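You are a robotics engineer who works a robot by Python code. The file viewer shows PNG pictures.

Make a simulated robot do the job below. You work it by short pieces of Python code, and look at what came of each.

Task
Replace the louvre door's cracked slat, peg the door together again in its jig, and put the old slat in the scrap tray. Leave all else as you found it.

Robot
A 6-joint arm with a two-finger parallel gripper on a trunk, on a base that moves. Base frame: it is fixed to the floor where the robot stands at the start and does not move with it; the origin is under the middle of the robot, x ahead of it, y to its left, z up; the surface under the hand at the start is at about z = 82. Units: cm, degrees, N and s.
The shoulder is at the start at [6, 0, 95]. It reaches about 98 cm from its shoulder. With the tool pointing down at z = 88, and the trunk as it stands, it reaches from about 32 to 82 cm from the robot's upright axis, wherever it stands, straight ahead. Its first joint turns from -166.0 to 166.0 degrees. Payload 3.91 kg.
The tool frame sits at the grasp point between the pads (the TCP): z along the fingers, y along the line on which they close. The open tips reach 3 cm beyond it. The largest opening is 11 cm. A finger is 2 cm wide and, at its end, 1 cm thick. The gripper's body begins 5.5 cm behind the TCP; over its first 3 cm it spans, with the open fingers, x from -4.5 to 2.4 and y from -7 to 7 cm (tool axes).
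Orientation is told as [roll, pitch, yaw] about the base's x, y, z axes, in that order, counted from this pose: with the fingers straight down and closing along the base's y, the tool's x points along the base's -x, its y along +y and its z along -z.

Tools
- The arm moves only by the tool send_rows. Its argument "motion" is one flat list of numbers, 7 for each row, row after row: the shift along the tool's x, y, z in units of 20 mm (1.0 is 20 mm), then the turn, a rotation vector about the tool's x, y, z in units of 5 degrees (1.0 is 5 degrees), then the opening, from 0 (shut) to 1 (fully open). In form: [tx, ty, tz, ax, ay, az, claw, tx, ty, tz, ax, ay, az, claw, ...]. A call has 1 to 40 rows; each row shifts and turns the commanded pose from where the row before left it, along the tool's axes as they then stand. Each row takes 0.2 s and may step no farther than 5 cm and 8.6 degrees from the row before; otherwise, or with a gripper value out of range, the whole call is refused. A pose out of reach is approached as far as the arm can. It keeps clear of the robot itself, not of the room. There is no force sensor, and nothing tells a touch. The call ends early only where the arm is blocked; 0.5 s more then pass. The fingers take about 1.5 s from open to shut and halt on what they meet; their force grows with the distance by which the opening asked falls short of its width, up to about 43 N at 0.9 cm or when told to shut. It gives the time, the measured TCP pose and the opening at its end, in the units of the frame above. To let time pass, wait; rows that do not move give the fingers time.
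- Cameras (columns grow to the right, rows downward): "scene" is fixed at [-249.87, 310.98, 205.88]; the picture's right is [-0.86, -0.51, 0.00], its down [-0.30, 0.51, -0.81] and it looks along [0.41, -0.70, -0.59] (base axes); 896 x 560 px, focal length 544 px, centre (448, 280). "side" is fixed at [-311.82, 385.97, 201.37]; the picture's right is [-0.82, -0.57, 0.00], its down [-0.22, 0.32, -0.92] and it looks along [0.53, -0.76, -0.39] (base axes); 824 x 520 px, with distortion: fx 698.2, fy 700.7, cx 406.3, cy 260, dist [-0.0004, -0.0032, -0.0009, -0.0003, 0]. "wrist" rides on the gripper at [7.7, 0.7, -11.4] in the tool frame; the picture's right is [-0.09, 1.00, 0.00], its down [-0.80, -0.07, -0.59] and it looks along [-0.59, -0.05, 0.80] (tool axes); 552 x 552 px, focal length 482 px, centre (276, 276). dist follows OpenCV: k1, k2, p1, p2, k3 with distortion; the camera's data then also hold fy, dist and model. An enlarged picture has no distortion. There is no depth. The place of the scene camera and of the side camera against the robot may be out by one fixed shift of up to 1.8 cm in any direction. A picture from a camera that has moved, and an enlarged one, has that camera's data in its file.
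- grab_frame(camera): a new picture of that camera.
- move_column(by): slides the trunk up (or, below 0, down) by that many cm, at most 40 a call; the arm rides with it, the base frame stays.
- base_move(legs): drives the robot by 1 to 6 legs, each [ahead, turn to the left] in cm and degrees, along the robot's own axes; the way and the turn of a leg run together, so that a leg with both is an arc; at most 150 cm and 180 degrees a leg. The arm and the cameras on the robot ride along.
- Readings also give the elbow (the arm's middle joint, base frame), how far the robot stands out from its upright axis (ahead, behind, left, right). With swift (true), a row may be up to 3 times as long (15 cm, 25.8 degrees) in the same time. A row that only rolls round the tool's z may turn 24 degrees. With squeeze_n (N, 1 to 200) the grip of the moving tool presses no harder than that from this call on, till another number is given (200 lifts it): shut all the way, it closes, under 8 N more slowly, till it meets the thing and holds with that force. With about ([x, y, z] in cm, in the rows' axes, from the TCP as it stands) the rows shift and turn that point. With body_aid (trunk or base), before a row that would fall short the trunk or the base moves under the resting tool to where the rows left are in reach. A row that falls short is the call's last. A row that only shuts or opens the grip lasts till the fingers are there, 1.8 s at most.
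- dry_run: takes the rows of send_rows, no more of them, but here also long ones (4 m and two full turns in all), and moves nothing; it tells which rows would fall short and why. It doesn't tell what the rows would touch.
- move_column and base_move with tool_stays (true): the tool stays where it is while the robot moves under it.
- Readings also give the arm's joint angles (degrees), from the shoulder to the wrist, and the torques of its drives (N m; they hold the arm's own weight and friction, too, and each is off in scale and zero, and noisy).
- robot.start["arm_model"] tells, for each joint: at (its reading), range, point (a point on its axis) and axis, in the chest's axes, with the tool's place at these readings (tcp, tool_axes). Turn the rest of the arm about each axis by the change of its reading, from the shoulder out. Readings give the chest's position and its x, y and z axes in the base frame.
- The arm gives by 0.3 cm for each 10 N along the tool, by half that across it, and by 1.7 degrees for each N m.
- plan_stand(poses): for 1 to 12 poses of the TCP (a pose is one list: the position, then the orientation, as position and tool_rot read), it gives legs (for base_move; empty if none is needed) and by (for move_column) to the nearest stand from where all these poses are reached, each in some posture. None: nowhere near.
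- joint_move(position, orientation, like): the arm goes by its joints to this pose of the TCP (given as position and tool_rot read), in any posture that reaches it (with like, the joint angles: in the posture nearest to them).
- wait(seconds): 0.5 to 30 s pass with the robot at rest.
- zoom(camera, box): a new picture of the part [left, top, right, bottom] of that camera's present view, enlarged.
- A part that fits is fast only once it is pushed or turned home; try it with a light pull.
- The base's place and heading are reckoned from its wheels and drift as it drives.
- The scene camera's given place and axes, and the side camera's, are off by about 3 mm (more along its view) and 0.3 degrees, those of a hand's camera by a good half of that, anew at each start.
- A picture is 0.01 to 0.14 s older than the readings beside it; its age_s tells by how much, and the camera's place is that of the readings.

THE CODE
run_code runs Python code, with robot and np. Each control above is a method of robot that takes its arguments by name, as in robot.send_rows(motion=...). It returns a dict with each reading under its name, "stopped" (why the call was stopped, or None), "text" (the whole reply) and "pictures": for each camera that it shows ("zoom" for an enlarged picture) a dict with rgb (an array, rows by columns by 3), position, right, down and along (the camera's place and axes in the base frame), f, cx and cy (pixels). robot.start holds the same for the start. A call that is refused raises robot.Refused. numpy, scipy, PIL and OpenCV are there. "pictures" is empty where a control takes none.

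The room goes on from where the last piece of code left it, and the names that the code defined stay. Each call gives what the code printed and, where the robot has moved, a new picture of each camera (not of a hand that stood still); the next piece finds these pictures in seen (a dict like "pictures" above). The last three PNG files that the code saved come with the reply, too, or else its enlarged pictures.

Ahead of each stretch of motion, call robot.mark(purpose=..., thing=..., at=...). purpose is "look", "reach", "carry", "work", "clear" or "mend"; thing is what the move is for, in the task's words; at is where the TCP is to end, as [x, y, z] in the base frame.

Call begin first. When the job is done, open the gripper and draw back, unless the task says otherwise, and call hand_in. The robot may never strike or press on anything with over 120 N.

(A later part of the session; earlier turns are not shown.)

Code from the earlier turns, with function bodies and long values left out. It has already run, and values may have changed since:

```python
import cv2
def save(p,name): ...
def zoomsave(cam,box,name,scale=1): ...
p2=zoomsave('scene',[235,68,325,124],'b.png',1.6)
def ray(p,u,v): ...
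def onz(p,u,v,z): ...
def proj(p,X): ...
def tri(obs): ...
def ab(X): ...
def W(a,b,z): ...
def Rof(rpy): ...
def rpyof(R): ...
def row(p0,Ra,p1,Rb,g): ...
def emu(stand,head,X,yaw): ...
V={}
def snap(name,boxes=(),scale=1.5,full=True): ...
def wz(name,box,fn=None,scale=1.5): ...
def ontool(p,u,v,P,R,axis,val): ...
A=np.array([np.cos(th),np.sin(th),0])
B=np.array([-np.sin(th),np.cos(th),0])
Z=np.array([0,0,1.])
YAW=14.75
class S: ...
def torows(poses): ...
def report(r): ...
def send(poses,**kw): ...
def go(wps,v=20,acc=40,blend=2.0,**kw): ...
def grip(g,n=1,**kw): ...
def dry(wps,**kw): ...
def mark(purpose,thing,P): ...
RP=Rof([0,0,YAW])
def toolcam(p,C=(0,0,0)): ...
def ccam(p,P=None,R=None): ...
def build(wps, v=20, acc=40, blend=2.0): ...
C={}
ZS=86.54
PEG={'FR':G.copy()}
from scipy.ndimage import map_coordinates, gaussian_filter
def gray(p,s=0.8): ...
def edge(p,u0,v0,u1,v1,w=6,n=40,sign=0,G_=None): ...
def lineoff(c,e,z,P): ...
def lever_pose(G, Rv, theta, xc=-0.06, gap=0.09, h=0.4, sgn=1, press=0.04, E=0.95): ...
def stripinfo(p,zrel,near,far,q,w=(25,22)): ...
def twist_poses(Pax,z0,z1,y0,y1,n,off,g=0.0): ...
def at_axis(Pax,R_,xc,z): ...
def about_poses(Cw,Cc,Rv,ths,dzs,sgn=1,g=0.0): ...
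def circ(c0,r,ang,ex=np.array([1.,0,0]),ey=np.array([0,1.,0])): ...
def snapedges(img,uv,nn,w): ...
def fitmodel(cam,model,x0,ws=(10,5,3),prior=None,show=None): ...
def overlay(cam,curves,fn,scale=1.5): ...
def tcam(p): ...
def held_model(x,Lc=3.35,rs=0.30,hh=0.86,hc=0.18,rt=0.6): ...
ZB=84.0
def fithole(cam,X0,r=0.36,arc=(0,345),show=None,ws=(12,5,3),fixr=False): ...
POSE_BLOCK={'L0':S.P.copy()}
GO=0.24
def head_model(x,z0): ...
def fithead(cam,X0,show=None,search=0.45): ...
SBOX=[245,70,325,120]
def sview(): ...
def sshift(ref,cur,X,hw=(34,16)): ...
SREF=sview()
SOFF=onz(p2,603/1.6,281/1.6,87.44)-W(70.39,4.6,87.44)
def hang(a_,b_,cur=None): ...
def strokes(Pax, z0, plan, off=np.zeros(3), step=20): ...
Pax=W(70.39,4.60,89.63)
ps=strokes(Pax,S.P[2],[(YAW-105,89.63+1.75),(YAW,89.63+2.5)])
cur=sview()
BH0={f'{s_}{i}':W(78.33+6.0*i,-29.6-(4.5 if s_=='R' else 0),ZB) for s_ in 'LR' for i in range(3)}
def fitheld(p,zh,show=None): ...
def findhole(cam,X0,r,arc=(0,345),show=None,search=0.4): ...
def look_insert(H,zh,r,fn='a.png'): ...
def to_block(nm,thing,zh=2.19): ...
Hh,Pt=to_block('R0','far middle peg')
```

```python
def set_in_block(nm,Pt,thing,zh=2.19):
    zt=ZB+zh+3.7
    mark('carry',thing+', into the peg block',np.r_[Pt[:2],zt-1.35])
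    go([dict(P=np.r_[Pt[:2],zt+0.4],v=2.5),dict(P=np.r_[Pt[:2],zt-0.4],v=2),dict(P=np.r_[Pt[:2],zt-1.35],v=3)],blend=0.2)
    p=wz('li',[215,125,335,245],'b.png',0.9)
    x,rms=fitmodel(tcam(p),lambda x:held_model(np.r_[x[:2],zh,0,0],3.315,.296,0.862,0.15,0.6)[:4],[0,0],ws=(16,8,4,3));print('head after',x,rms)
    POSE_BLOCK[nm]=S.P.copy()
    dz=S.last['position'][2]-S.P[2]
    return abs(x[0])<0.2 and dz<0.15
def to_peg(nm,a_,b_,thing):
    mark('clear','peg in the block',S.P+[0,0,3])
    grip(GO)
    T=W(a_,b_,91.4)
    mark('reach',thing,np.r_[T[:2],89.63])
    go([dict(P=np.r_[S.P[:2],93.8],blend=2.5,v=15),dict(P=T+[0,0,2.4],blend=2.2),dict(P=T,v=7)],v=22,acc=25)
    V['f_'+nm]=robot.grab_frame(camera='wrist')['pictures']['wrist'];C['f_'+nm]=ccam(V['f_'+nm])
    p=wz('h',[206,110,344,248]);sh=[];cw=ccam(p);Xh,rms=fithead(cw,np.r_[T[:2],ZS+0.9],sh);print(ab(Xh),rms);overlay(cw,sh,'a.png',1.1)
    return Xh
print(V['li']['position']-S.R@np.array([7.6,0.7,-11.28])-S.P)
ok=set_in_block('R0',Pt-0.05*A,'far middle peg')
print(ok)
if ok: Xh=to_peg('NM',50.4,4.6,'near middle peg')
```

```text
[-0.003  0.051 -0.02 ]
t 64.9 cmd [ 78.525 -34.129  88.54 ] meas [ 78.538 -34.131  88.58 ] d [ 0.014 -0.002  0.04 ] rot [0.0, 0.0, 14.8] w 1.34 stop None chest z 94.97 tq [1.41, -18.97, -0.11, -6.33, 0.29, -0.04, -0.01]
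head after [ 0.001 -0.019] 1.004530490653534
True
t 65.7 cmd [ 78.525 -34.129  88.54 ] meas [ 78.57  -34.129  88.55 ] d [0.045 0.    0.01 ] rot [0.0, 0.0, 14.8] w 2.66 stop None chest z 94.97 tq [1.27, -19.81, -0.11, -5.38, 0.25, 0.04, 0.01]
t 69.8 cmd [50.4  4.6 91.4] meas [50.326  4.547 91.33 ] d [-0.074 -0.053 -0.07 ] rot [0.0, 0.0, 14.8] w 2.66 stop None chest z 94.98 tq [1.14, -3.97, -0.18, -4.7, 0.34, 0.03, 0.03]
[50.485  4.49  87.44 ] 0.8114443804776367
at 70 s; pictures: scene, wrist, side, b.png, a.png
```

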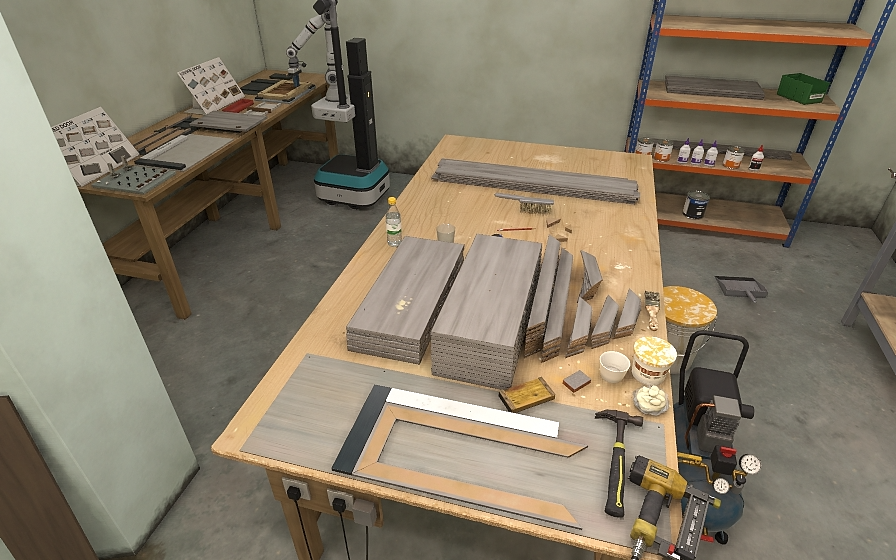

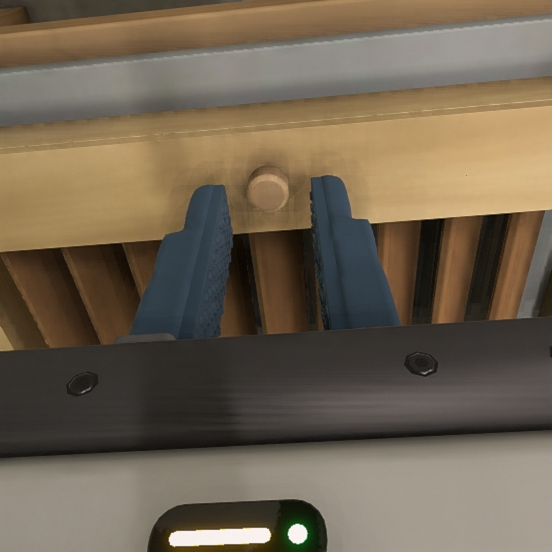

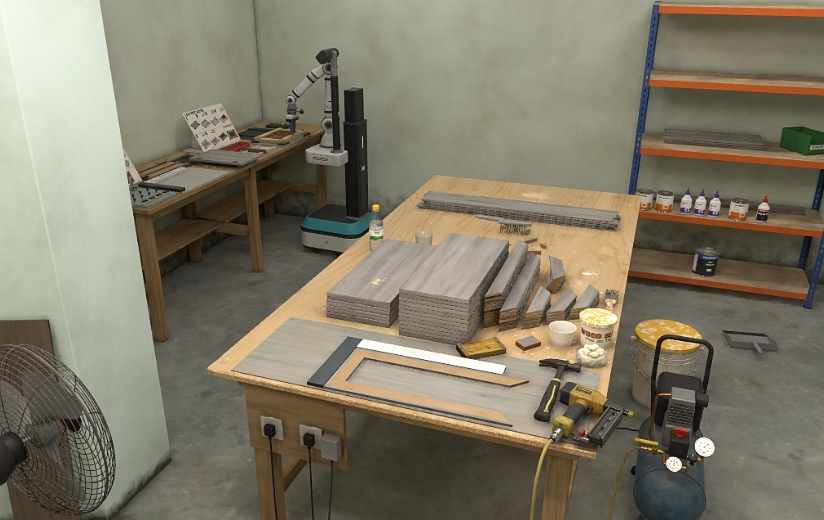

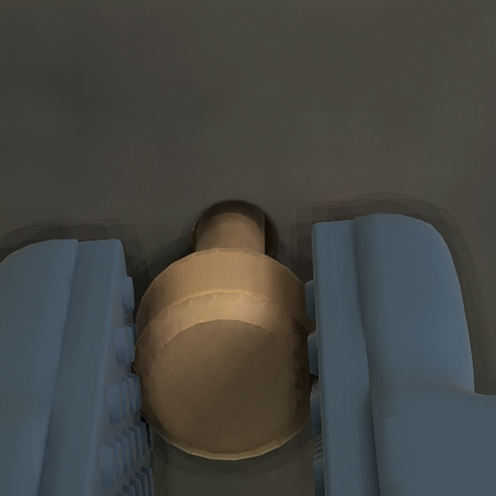

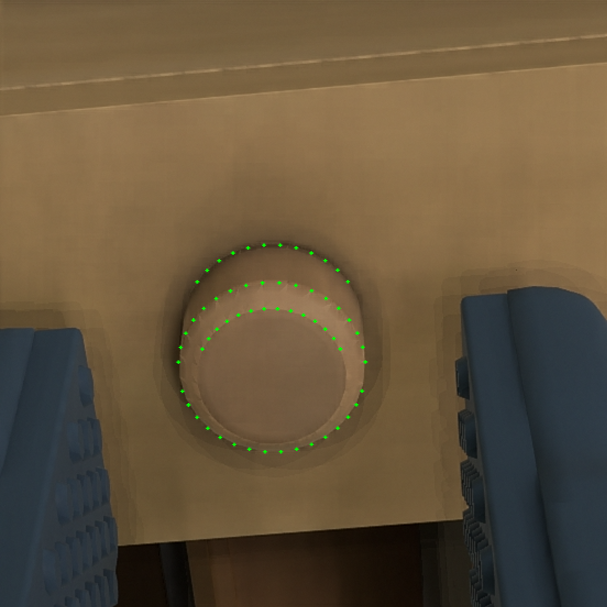

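```python
def strip_z(p,Xh,spanF=(-0.8,0.8),spanN=(-1.5,1.5)):
    cw=ccam(p);out=[]
    for da,sp in ((-2,spanN),(2,spanF)):
        u0=proj(cw,np.r_[(Xh+A*da+B*sp[0])[:2],ZS]);u1=proj(cw,np.r_[(Xh+A*da+B*sp[1])[:2],ZS])
        out.append(edge(p,*u0,*u1,w=8,sign=1 if da<0 else -1))
    res=[]
    for z in (ZS-0.1,ZS+0.1):
        aa=[np.mean([onz(cw,*e[i],z)@A for i in (0,1)]) for e in out];res.append(aa[1]-aa[0])
    return ZS-0.1+0.2*(res[0]-3.99)/(res[0]-res[1])
zs=strip_z(V['h'],Xh);print('strip z',zs, strip_z(V['v25'],W(70.39,4.49,87)) if False else '')
def pull_peg(nm,Xh,thing,hp,zs=ZS):
    G=np.r_[Xh[:2],zs+3.09]
    mark('reach',thing,G)
    go([dict(P=G+[0,0,1.0],v=4),dict(P=G,v=4)],blend=0.5)
    p=wz('h',[206,140,344,278]);sh=[];cw=ccam(p);X2,rms=fithead(cw,np.r_[G[:2],zs+0.9],sh,0.3);o=S.R.T@(X2-S.P);print('head',ab(X2),rms,o);overlay(cw,sh,'b.png',0.9)
    assert np.abs(o[:2]).max()<0.2
    Pax=np.r_[X2[:2],G[2]];PEG[nm]=Pax.copy()
    ref=sview()
    mark('work',thing,Pax+[0,0,2.5])
    send([(Pax,RP,0.0)]*3)
    ps=[(Pax+Z*0.15,RP,0.0)]+strokes(Pax,G[2]+0.25,[(YAW-105,G[2]+0.45),(YAW+105,G[2]+0.85)])
    send(ps)
    hg=[sshift(ref,sview(),W(a_,b_,86.0)+SOFF) for a_,b_ in hp];print('hang',hg)
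    return Pax,ref,hg
def finish_peg(Pax,ref,hp,plan=None):
    z=Pax[2]
    send(strokes(Pax,S.P[2],plan or [(YAW-105,z+1.75),(YAW,z+2.5)]))
    cur=sview();hg=[sshift(ref,cur,W(a_,b_,86.0)+SOFF) for a_,b_ in hp];print('hang',hg);save(cur,'c.png')
    return max(h[0] for h in hg)
hp=[(50,13),(50,-4)]
Pax,ref,hg=pull_peg('NM',Xh,'near middle peg',hp,np.clip(zs,ZS-0.1,ZS+0.1))
if max(h[0] for h in hg)<0.25:
    hmax=finish_peg(Pax,ref,hp)
    if hmax<0.06: Hh,Pt=to_block('L1','near middle peg')
```

```text
strip z 86.43993176484884 
t 70.8 cmd [50.485  4.49  89.53 ] meas [50.571  4.379 89.48 ] d [ 0.087 -0.111 -0.05 ] rot [0.0, 0.0, 14.8] w 2.66 stop None chest z 94.99 tq [1.1, -3.72, -0.05, -3.59, 0.09, -0.04, 0.06]
head [50.592  4.539 87.34 ] 0.2865541701894413 [-0.107  0.049  2.19 ]
t 71.4 cmd [50.592  4.539 89.53 ] meas [50.568  4.524 89.43 ] d [-0.023 -0.015 -0.1  ] rot [0.0, 0.2, 14.8] w 1.33 stop None chest z 94.97 tq [1.27, -4.57, 0.13, -5.34, 0.14, -0.48, 0.07]
t 75.8 cmd [50.592  4.539 90.38 ] meas [50.617  4.512 90.23 ] d [ 0.025 -0.028 -0.15 ] rot [0.5, -0.2, 120.0] w 1.33 stop None chest z 94.98 tq [1.77, -5.63, -0.01, -6.01, -0.03, -0.21, 0.04]
hang [(0.08, np.float64(0.99)), (0.08, np.float64(0.84))]
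t 80.1 cmd [50.592  4.539 92.03 ] meas [50.766  4.648 91.88 ] d [ 0.175  0.109 -0.15 ] rot [0.2, 0.0, 14.6] w 1.33 stop None chest z 94.97 tq [1.1, -4.31, -0.07, -4.95, 0.14, 0.08, 0.04]
hang [(0.06, np.float64(0.99)), (0.08, np.float64(0.94))]
at 80 s; pictures: scene, wrist, side, b.png, c.png
```

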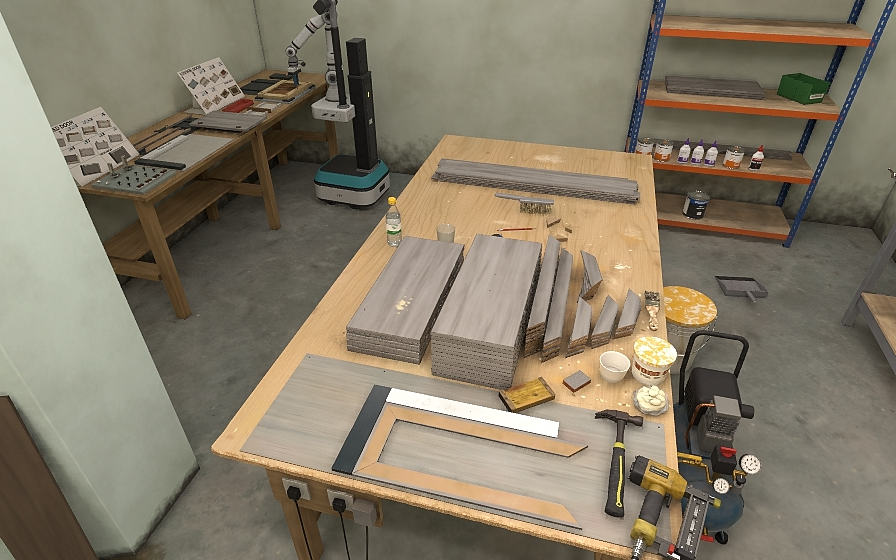

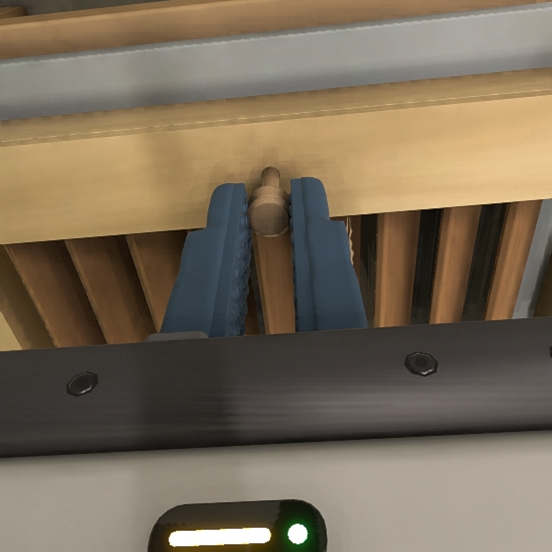

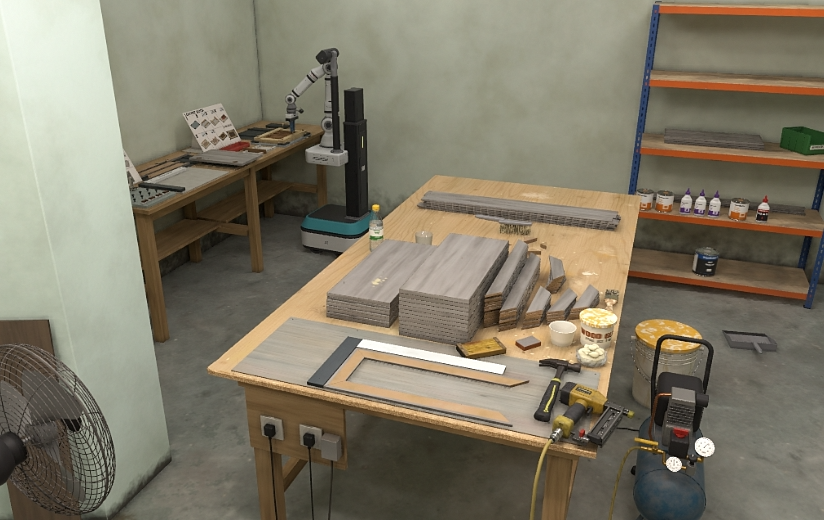

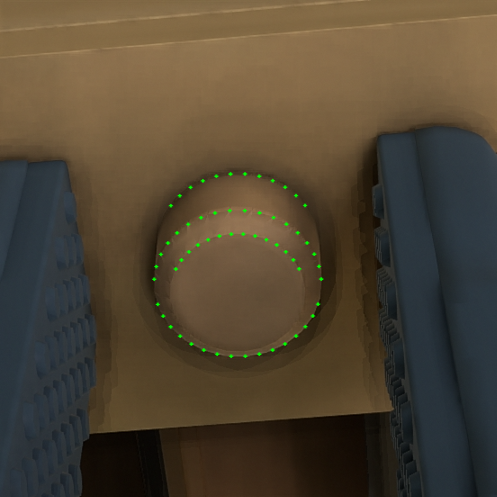

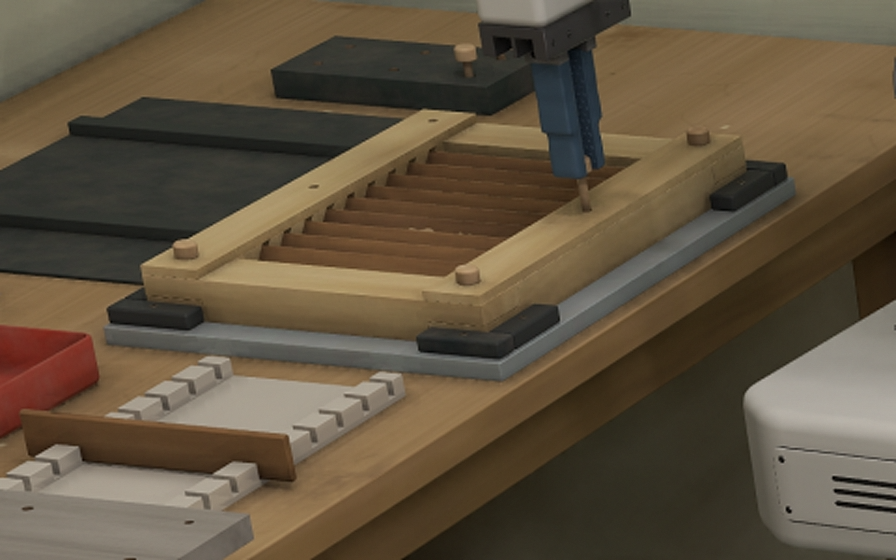

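```python
Hh,Pt=to_block('L1','near middle peg')
print(V['li']['position']-S.R@np.array([7.6,0.7,-11.28])-S.P)
```

```text
t 84.3 cmd [ 84.33 -29.6   90.89] meas [ 84.712 -29.572  90.82 ] d [ 0.382  0.028 -0.07 ] rot [0.2, 0.0, 14.5] w 1.33 stop None chest z 94.97 tq [1.29, -21.01, -0.1, -5.98, 0.24, 0.08, 0.01]
held [-0.022 -0.02   0.023  0.004] tip [ 0.062 -0.004  0.   ] 0.25 hole [ 84.252 -29.606  84.   ] 0.43 corr [-0.016 -0.002]
[ 0.271 -0.028 -0.02 ]
at 84 s; pictures: scene, wrist, side, a.png
```

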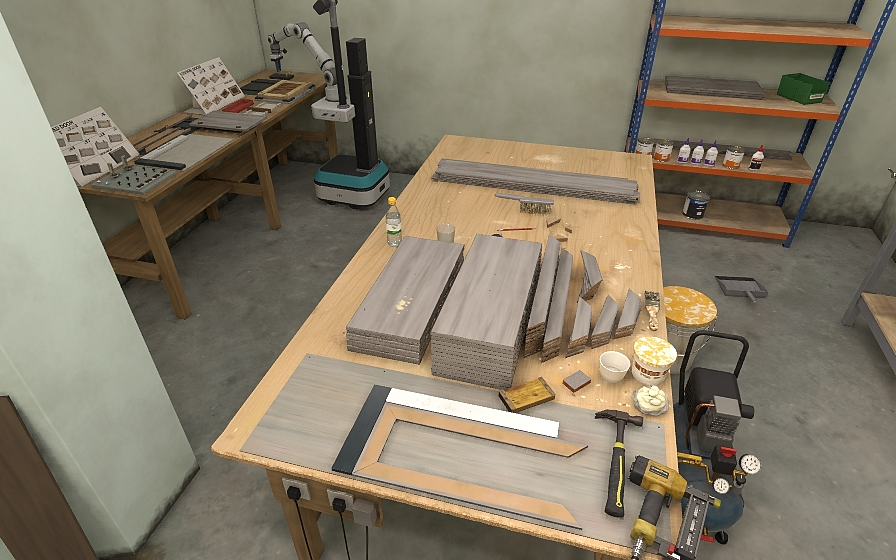

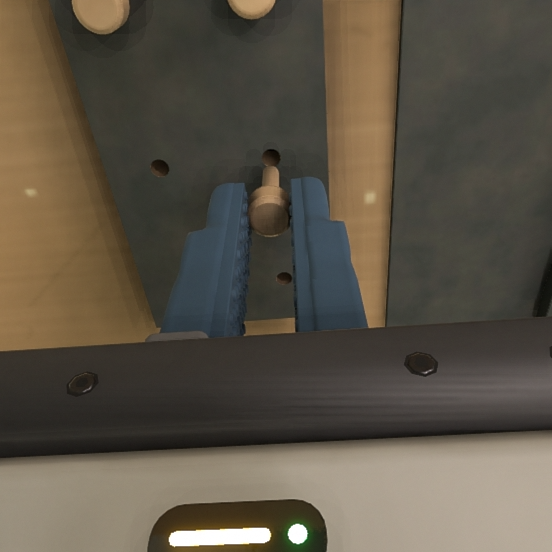

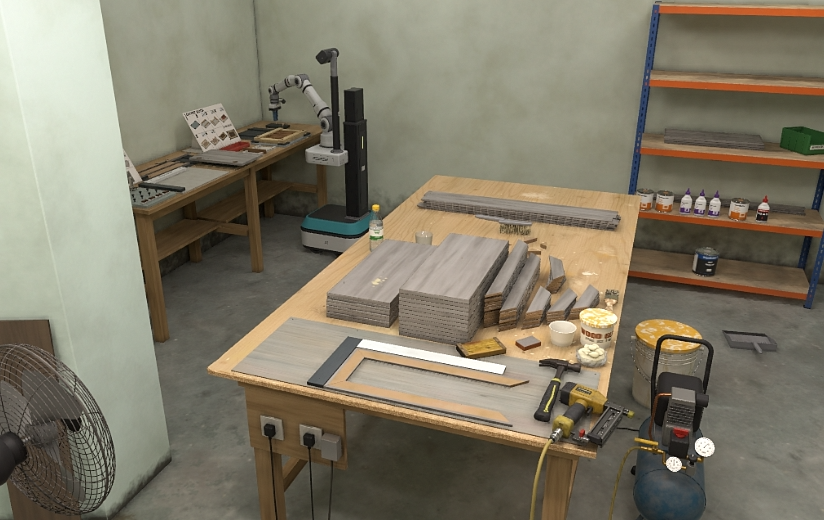

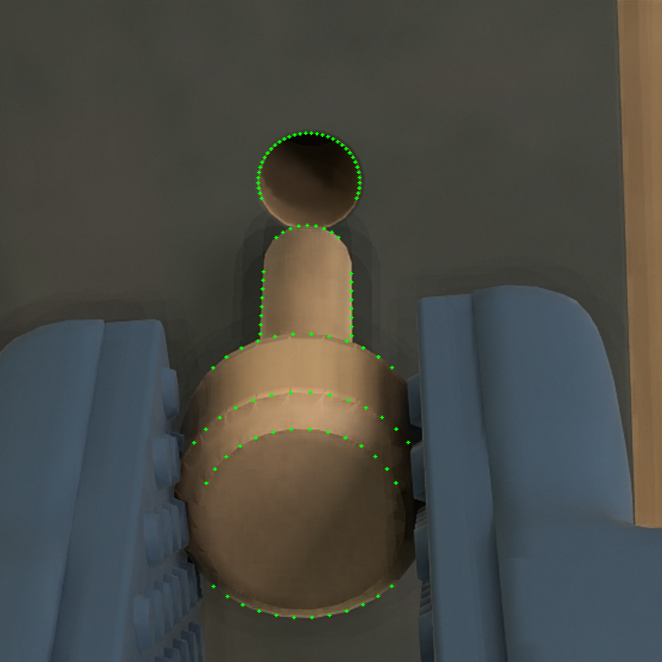

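```python
ok=set_in_block('L1',Pt+0.03*A,'near middle peg');print(ok)
assert ok
Xh=to_peg('NR',50.6,-11.1,'near right peg')
zs=strip_z(V['h'],Xh);print('strip z',zs)
hp=[(50,-6),(50,2)]
Pax,ref,hg=pull_peg('NR',Xh,'near right peg',hp,np.clip(zs,ZS-0.08,ZS+0.05))
save(sview(),'c.png')
```

```text
t 85.7 cmd [ 84.344 -29.602  88.54 ] meas [ 84.415 -29.525  88.55 ] d [0.07  0.077 0.01 ] rot [0.2, -0.2, 14.5] w 1.32 stop None chest z 94.98 tq [2.06, -19.34, -0.18, -5.21, 0.0, 0.7, -0.03]
head after [-0.009 -0.018] 0.9935330119402583
True
t 86.5 cmd [ 84.344 -29.602  88.54 ] meas [ 84.451 -29.545  88.41 ] d [ 0.106  0.057 -0.13 ] rot [0.1, 0.4, 14.5] w 2.64 stop None chest z 94.97 tq [1.13, -20.11, 0.0, -6.18, 0.13, 0.18, 0.04]
t 90.3 cmd [ 50.6 -11.1  91.4] meas [ 50.806 -11.029  91.39 ] d [ 0.206  0.071 -0.01 ] rot [0.1, 0.2, 14.5] w 2.64 stop None chest z 94.98 tq [0.95, -4.76, 0.0, -4.81, 0.25, 0.15, 0.08]
[ 50.614 -11.232  87.44 ] 0.49712146000431545
strip z 86.65267452626298
t 91.4 cmd [ 50.614 -11.232  89.68 ] meas [ 50.827 -11.107  89.63 ] d [ 0.213  0.125 -0.05 ] rot [0.1, 0.2, 14.5] w 2.64 stop None chest z 94.97 tq [0.91, -4.57, -0.05, -4.9, 0.27, 0.16, 0.06]
head [ 50.543 -11.283  87.49 ] 0.7277990600496638 [ 0.071 -0.051  2.19 ]
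t 92.6 cmd [ 50.543 -11.283  89.68 ] meas [ 50.781 -11.126  89.62 ] d [ 0.238  0.158 -0.06 ] rot [0.1, 0.2, 14.5] w 1.28 stop None chest z 94.97 tq [1.4, -4.86, -0.03, -4.73, 0.15, 0.08, 0.01]
t 97.0 cmd [ 50.543 -11.283  90.53 ] meas [ 50.75  -11.242  90.46 ] d [ 0.207  0.042 -0.07 ] rot [0.0, -0.2, 120.1] w 1.29 stop None chest z 94.98 tq [1.35, -5.22, -0.18, -4.21, -0.01, 0.27, 0.05]
hang [(0.0, np.float64(0.96)), (0.02, np.float64(0.98))]
at 97 s; pictures: scene, wrist, side, a.png, b.png, c.png
```

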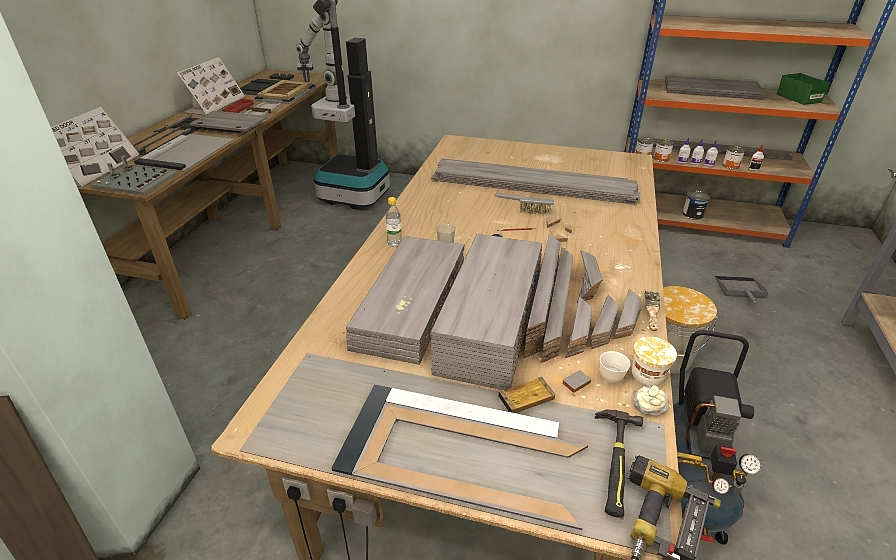

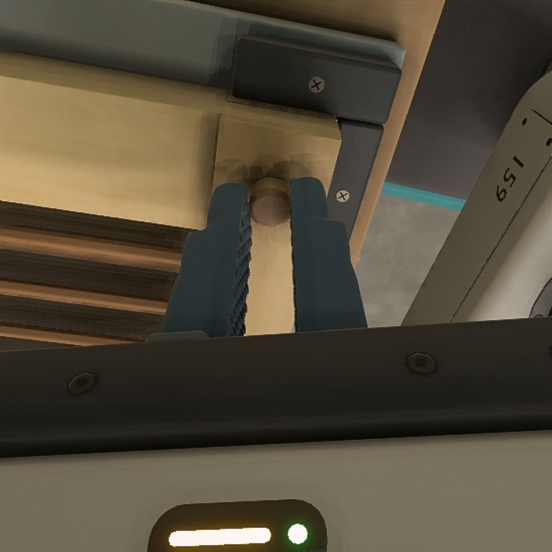

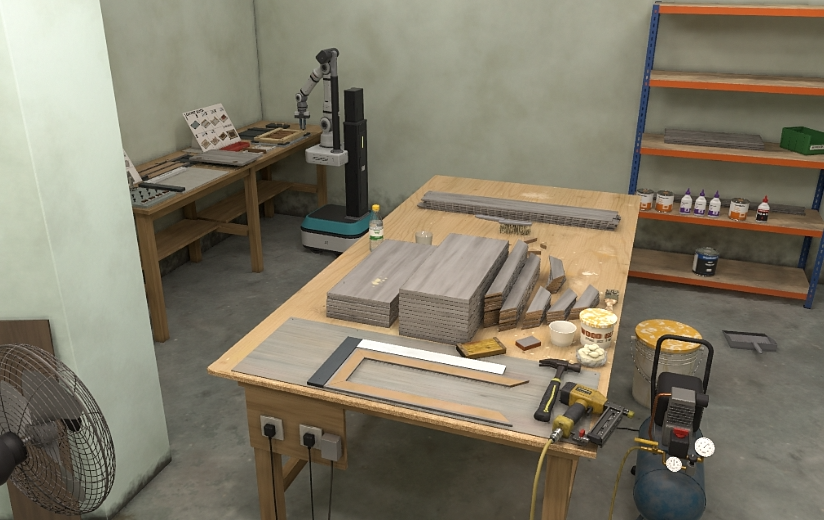

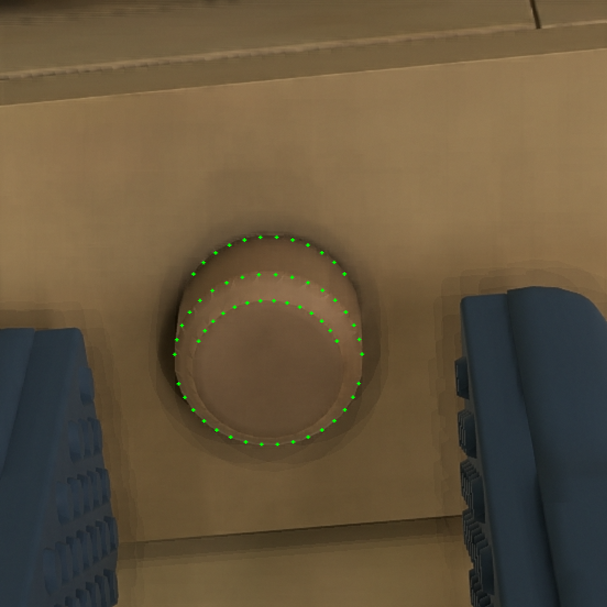

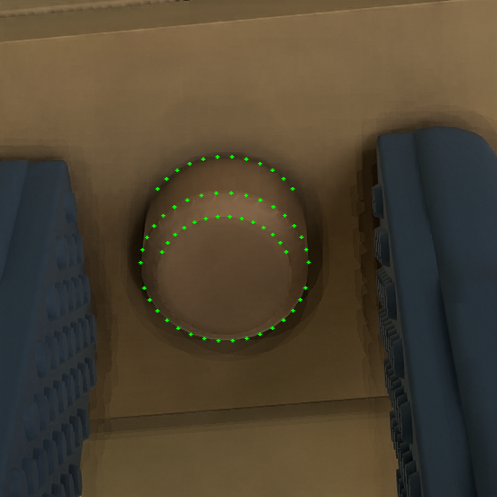

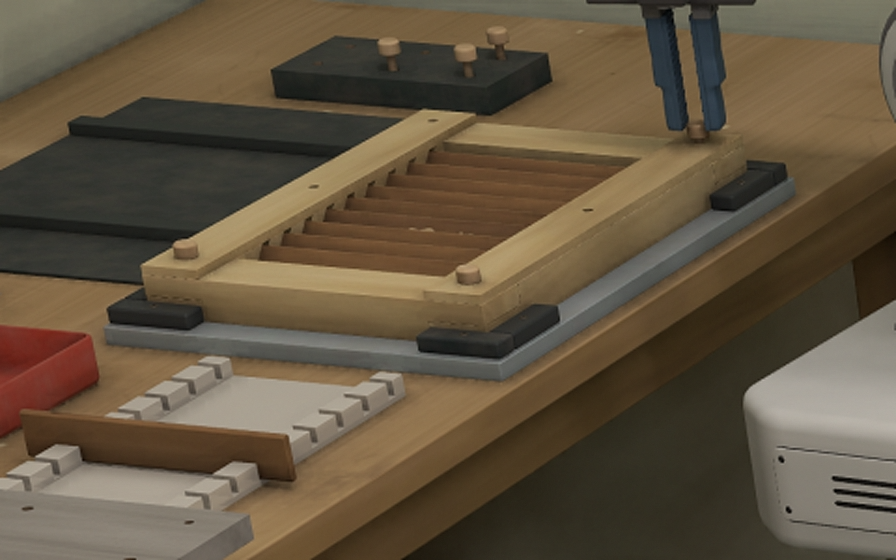

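```python
p=wz('v30',[215,140,335,260],'a.png',1.6)
zoomsave('scene',[292,70,324,90],'b.png',1.2)
for zh in (2.19,2.4,2.6,2.8):
    x,rms=fitmodel(tcam(p),lambda x:held_model(np.r_[x[:2],zh,0,0],3.315,.296,0.862,0.15,0.6)[:4],[0.0+(2.19-zh)*0.55+0.15,0],ws=(16,8,4,3));print(zh,x,rms)
```

```text
2.19 [0.261 0.034] 0.8841279516767586
2.4 [0.164 0.016] 0.7782672310171148
2.6 [0.07  0.007] 0.6996860001894041
2.8 [-0.03  -0.007] 0.5317660132769914
at 97 s; pictures: a.png, b.png
```

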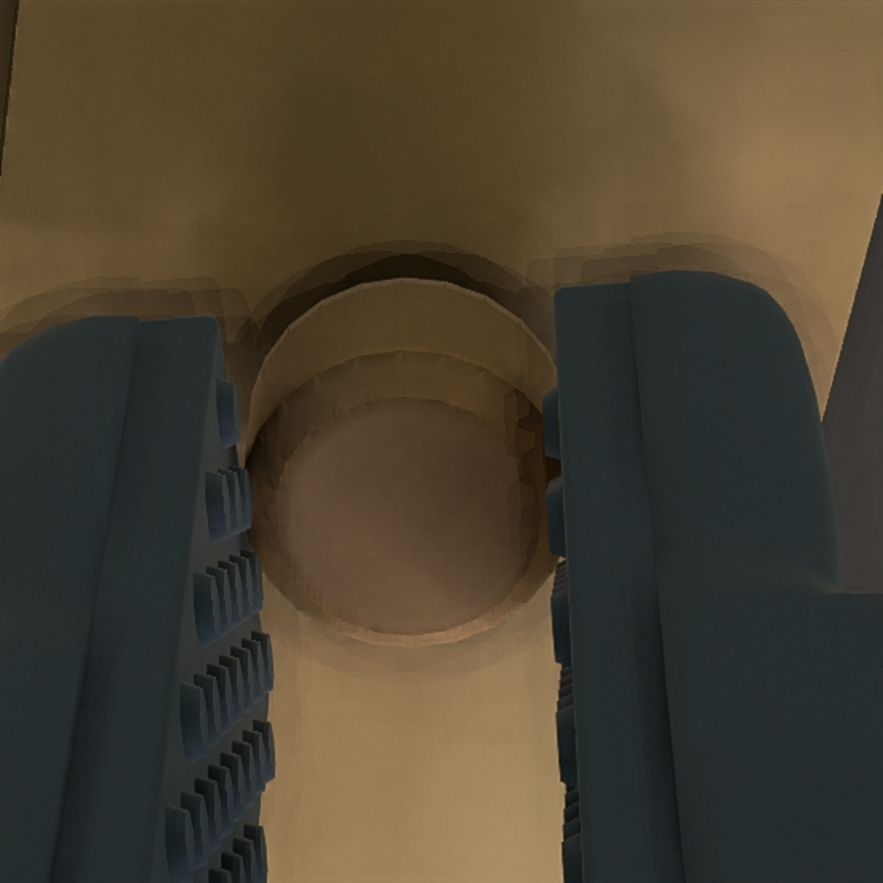

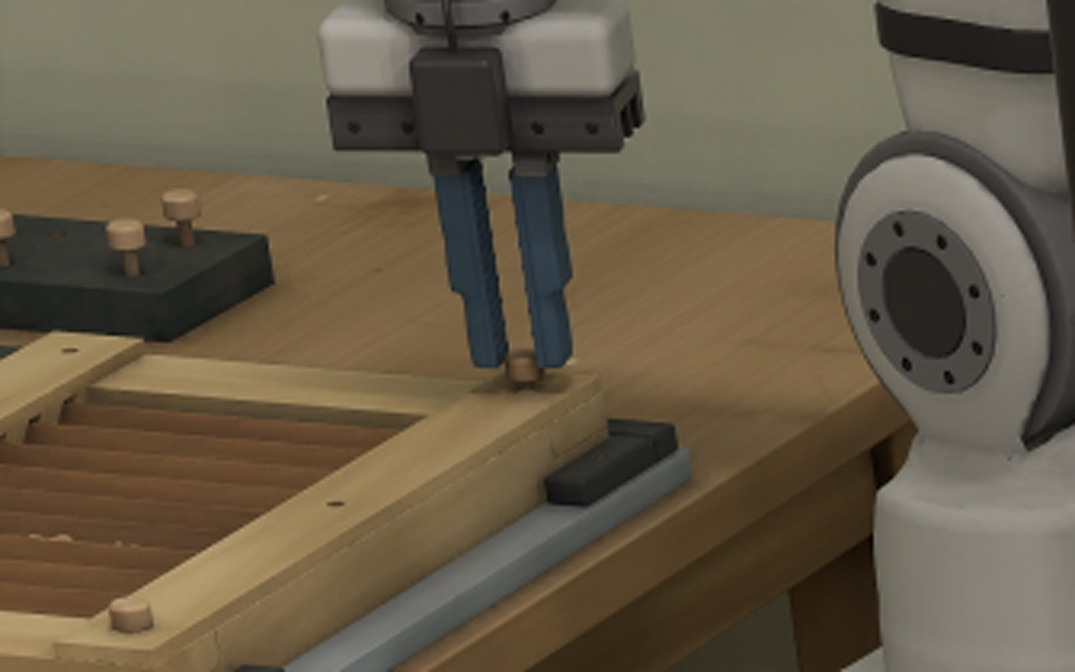

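```python
G=np.r_[Pax[:2],89.62]
mark('mend','near right peg, deeper grip',G)
grip(0.2)
go([dict(P=G)],v=3)
p=wz('v31',[206,140,344,278]);sh=[];cw=ccam(p);X2,rms=fithead(cw,np.r_[G[:2],86.45+0.9+0.42],sh,0.3);print(ab(X2),rms,S.R.T@(X2-S.P));overlay(cw,sh,'a.png',1.0)
mark('work','near right peg',G+[0,0,2.2])
grip(0.0)
ps=[(G+Z*0.15,S.R.copy(),0.0)]+strokes(G,G[2]+0.25,[(YAW-105,G[2]+0.8)])
send(ps)
cur=sview();print([sshift(ref,cur,W(a_,b_,86.0)+SOFF) for a_,b_ in hp])
zoomsave('scene',[292,70,324,90],'b.png',1.0)
```

```text
t 97.8 cmd [ 50.543 -11.283  90.53 ] meas [ 50.548 -11.343  90.5  ] d [ 0.005 -0.06  -0.03 ] rot [0.0, -0.2, 119.5] w 2.18 stop None chest z 94.97 tq [1.05, -4.35, 0.06, -4.85, 0.13, 0.14, 0.05]
t 98.6 cmd [ 50.543 -11.283  89.62 ] meas [ 50.821 -11.209  89.51 ] d [ 0.278  0.075 -0.11 ] rot [0.0, -0.2, 119.5] w 2.18 stop None chest z 94.97 tq [1.2, -5.1, -0.09, -4.32, 0.22, -0.01, 0.0]
[ 50.456 -11.233  87.77 ] 0.5558307052324916 [-0.071  0.071  1.85 ]
t 99.4 cmd [ 50.543 -11.283  89.62 ] meas [ 50.792 -11.201  89.51 ] d [ 0.249  0.082 -0.11 ] rot [0.0, -0.2, 119.5] w 1.34 stop None chest z 94.97 tq [1.27, -5.0, -0.01, -4.69, 0.22, 0.02, 0.0]
t 102.5 cmd [ 50.543 -11.283  90.42 ] meas [ 50.607 -11.276  90.29 ] d [ 0.064  0.007 -0.13 ] rot [-0.3, 0.0, -90.5] w 1.35 stop None chest z 94.97 tq [1.26, -5.39, -0.06, -5.38, 0.24, 0.0, -0.01]
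[(0.02, np.float64(0.93)), (0.04, np.float64(0.95))]
at 102 s; pictures: scene, wrist, side, a.png, b.png
```

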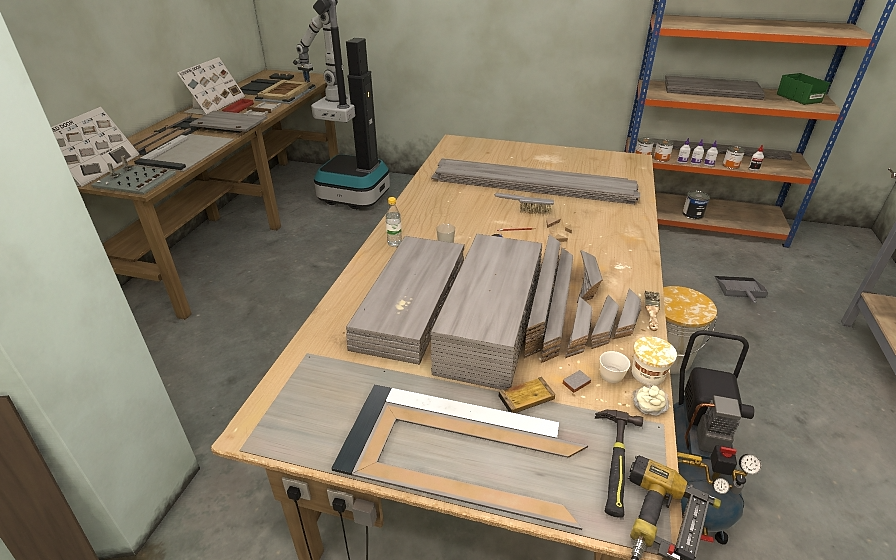

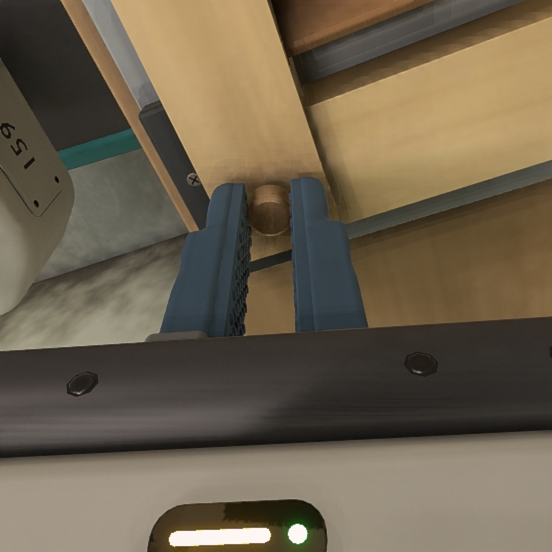

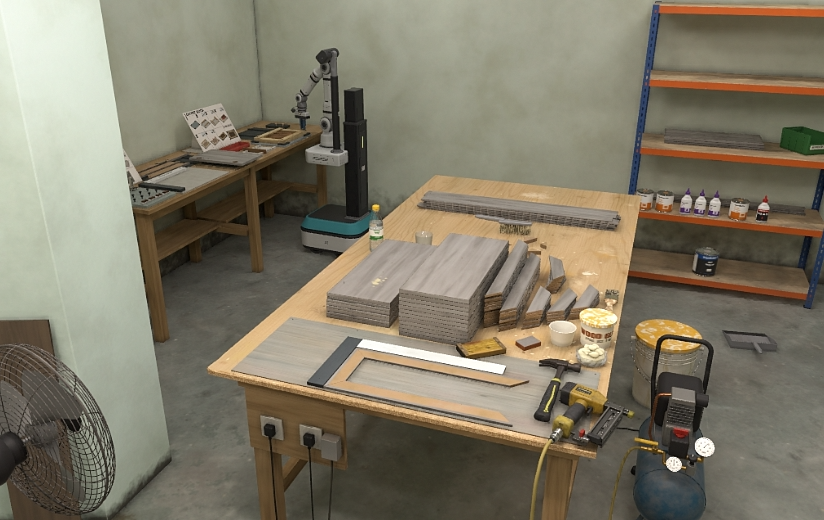

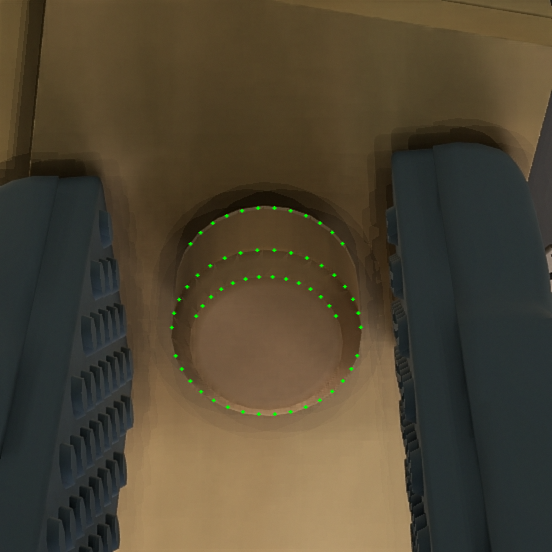

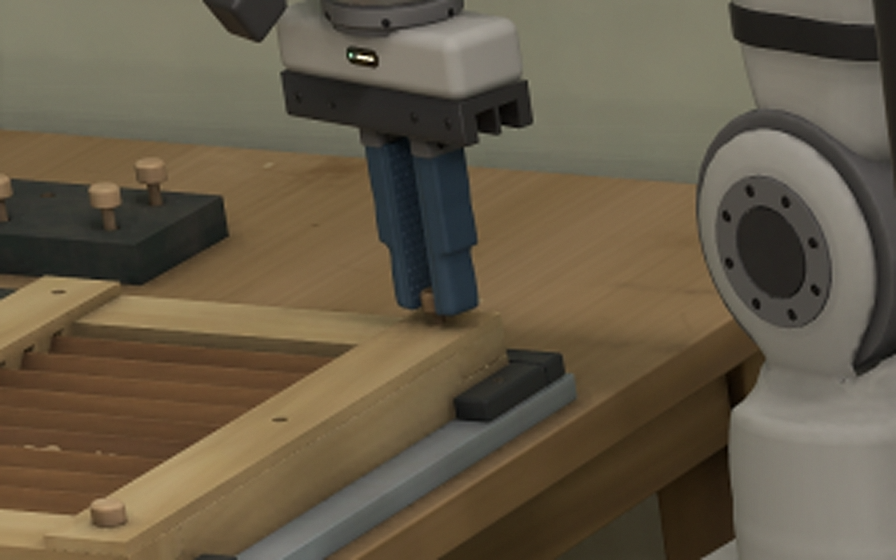

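```python
p=wz('v32',[195,130,355,290],'a.png',1.7)
for zh in (1.8,2.0,2.2,2.4):
    x,rms=fitmodel(tcam(p),lambda x:held_model(np.r_[x[:2],zh,0,0],3.315,.296,0.862,0.15,0.6)[:4],[0.0+(2.19-zh)*0.55+0.05,0],ws=(16,8,4,3));print(zh,x,rms)
cf=ccam(seen['wrist'])
eN=edge(cf,98,10,190,215,w=6);eF=edge(cf,275,10,318,160,w=5)
for z in (86.4,86.5,86.6): print(z,[ab(onz(cf,*e[i],z)) for e in (eN,eF) for i in (0,1)])
q=160/552
eE=edge(p,(252-195)/q,(260.5-130)/q,(290-195)/q,(251-130)/q,w=8);cw=ccam(p)
print('end',[ab(onz(cw,*eE[i],86.5)) for i in (0,1)],ab(S.P))
zoomsave('side',[283,118,315,138],'b.png',1.2)
```

```text
1.8 [0.212 0.018] 0.840595696117753
2.0 [0.119 0.003] 1.0199039770971896
2.2 [ 0.016 -0.009] 0.7098473101841365
2.4 [-0.078 -0.024] 1.0032739986555668
86.4 [array([47.782, -4.339, 86.4  ]), array([ 47.472, -11.119,  86.4  ]), array([52.506, -6.028, 86.4  ]), array([ 52.512, -10.695,  86.4  ])]
86.5 [array([47.819, -4.338, 86.5  ]), array([ 47.511, -11.073,  86.5  ]), array([52.511, -6.015, 86.5  ]), array([ 52.518, -10.652,  86.5  ])]
86.6 [array([47.855, -4.336, 86.6  ]), array([ 47.549, -11.027,  86.6  ]), array([52.517, -6.003, 86.6  ]), array([ 52.523, -10.609,  86.6  ])]
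end [array([ 48.887, -13.698,  86.5  ]), array([ 50.404, -13.7  ,  86.5  ])] [ 50.543 -11.283  90.42 ]
at 102 s; pictures: a.png, b.png
```

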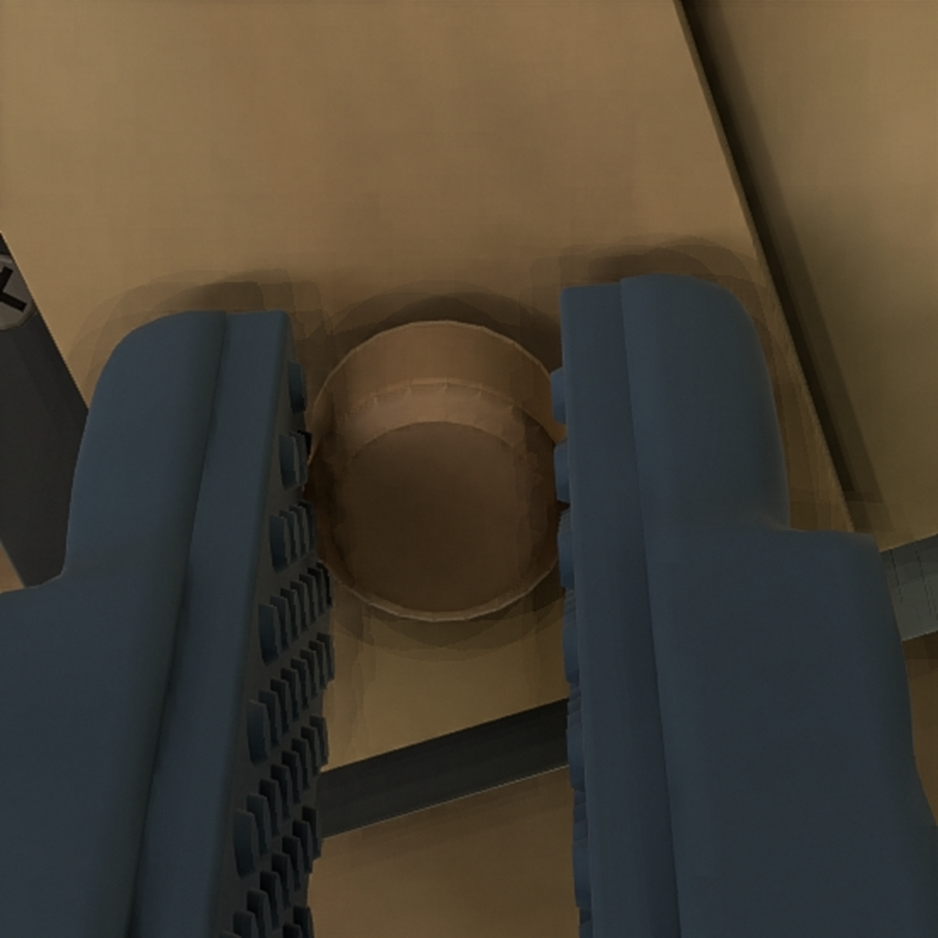

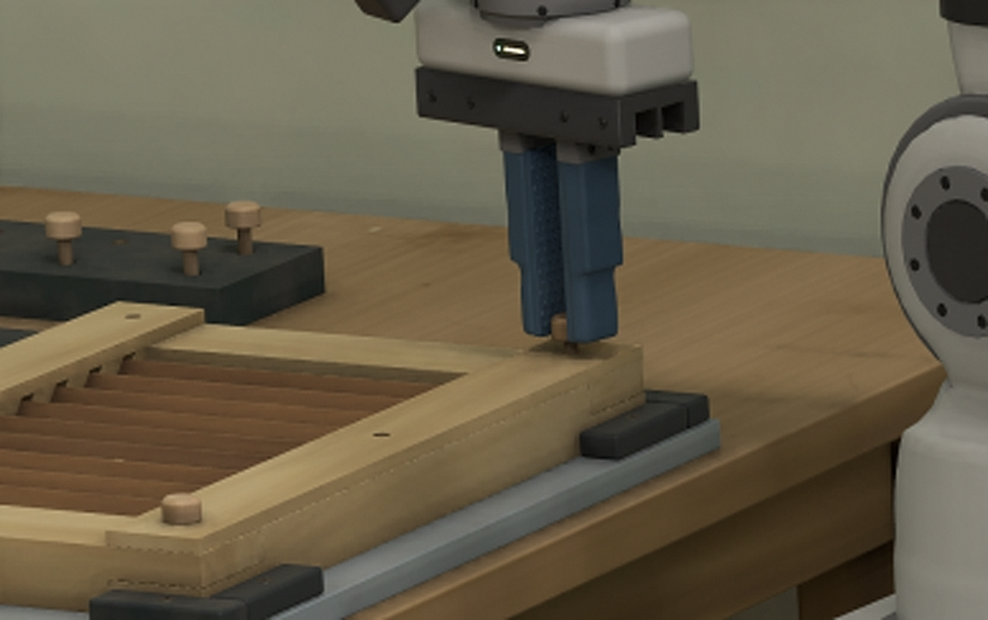

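```python
def gripz(fn=None):
    p=wz('g',[215,140,335,260],fn,1.0)
    x,rms=fitmodel(tcam(p),lambda x:held_model(np.r_[x[:2],2.19,0,0],3.315,.296,0.862,0.15,0.6)[:4],[0.08,0],ws=(18,8,4,3));print('head x,y at zh 2.19',x,round(rms,2));return x
send(strokes(G,S.P[2],[(YAW+105,G[2]+1.45)]))
gripz('a.png')
cur=sview();print([sshift(ref,cur,W(a_,b_,z_)+SOFF,(22,12)) for a_,b_,z_ in ((50.5,4.5,86.5),(53,-8,86),(56,-10,86))])
zoomsave('side',[283,118,315,138],'b.png',1.2)
```

```text
t 105.3 cmd [ 50.543 -11.283  91.07 ] meas [ 50.679 -11.161  91.   ] d [ 0.135  0.122 -0.07 ] rot [-0.1, 0.2, 119.8] w 1.35 stop None chest z 94.97 tq [1.47, -4.74, 0.06, -5.71, 0.25, 0.12, 0.01]
head x,y at zh 2.19 [ 0.012 -0.013] 0.99
[(0.24, np.float64(0.95)), (0.3, np.float64(0.91)), (0.3, np.float64(0.91))]
at 105 s; pictures: scene, wrist, side, a.png, b.png
```

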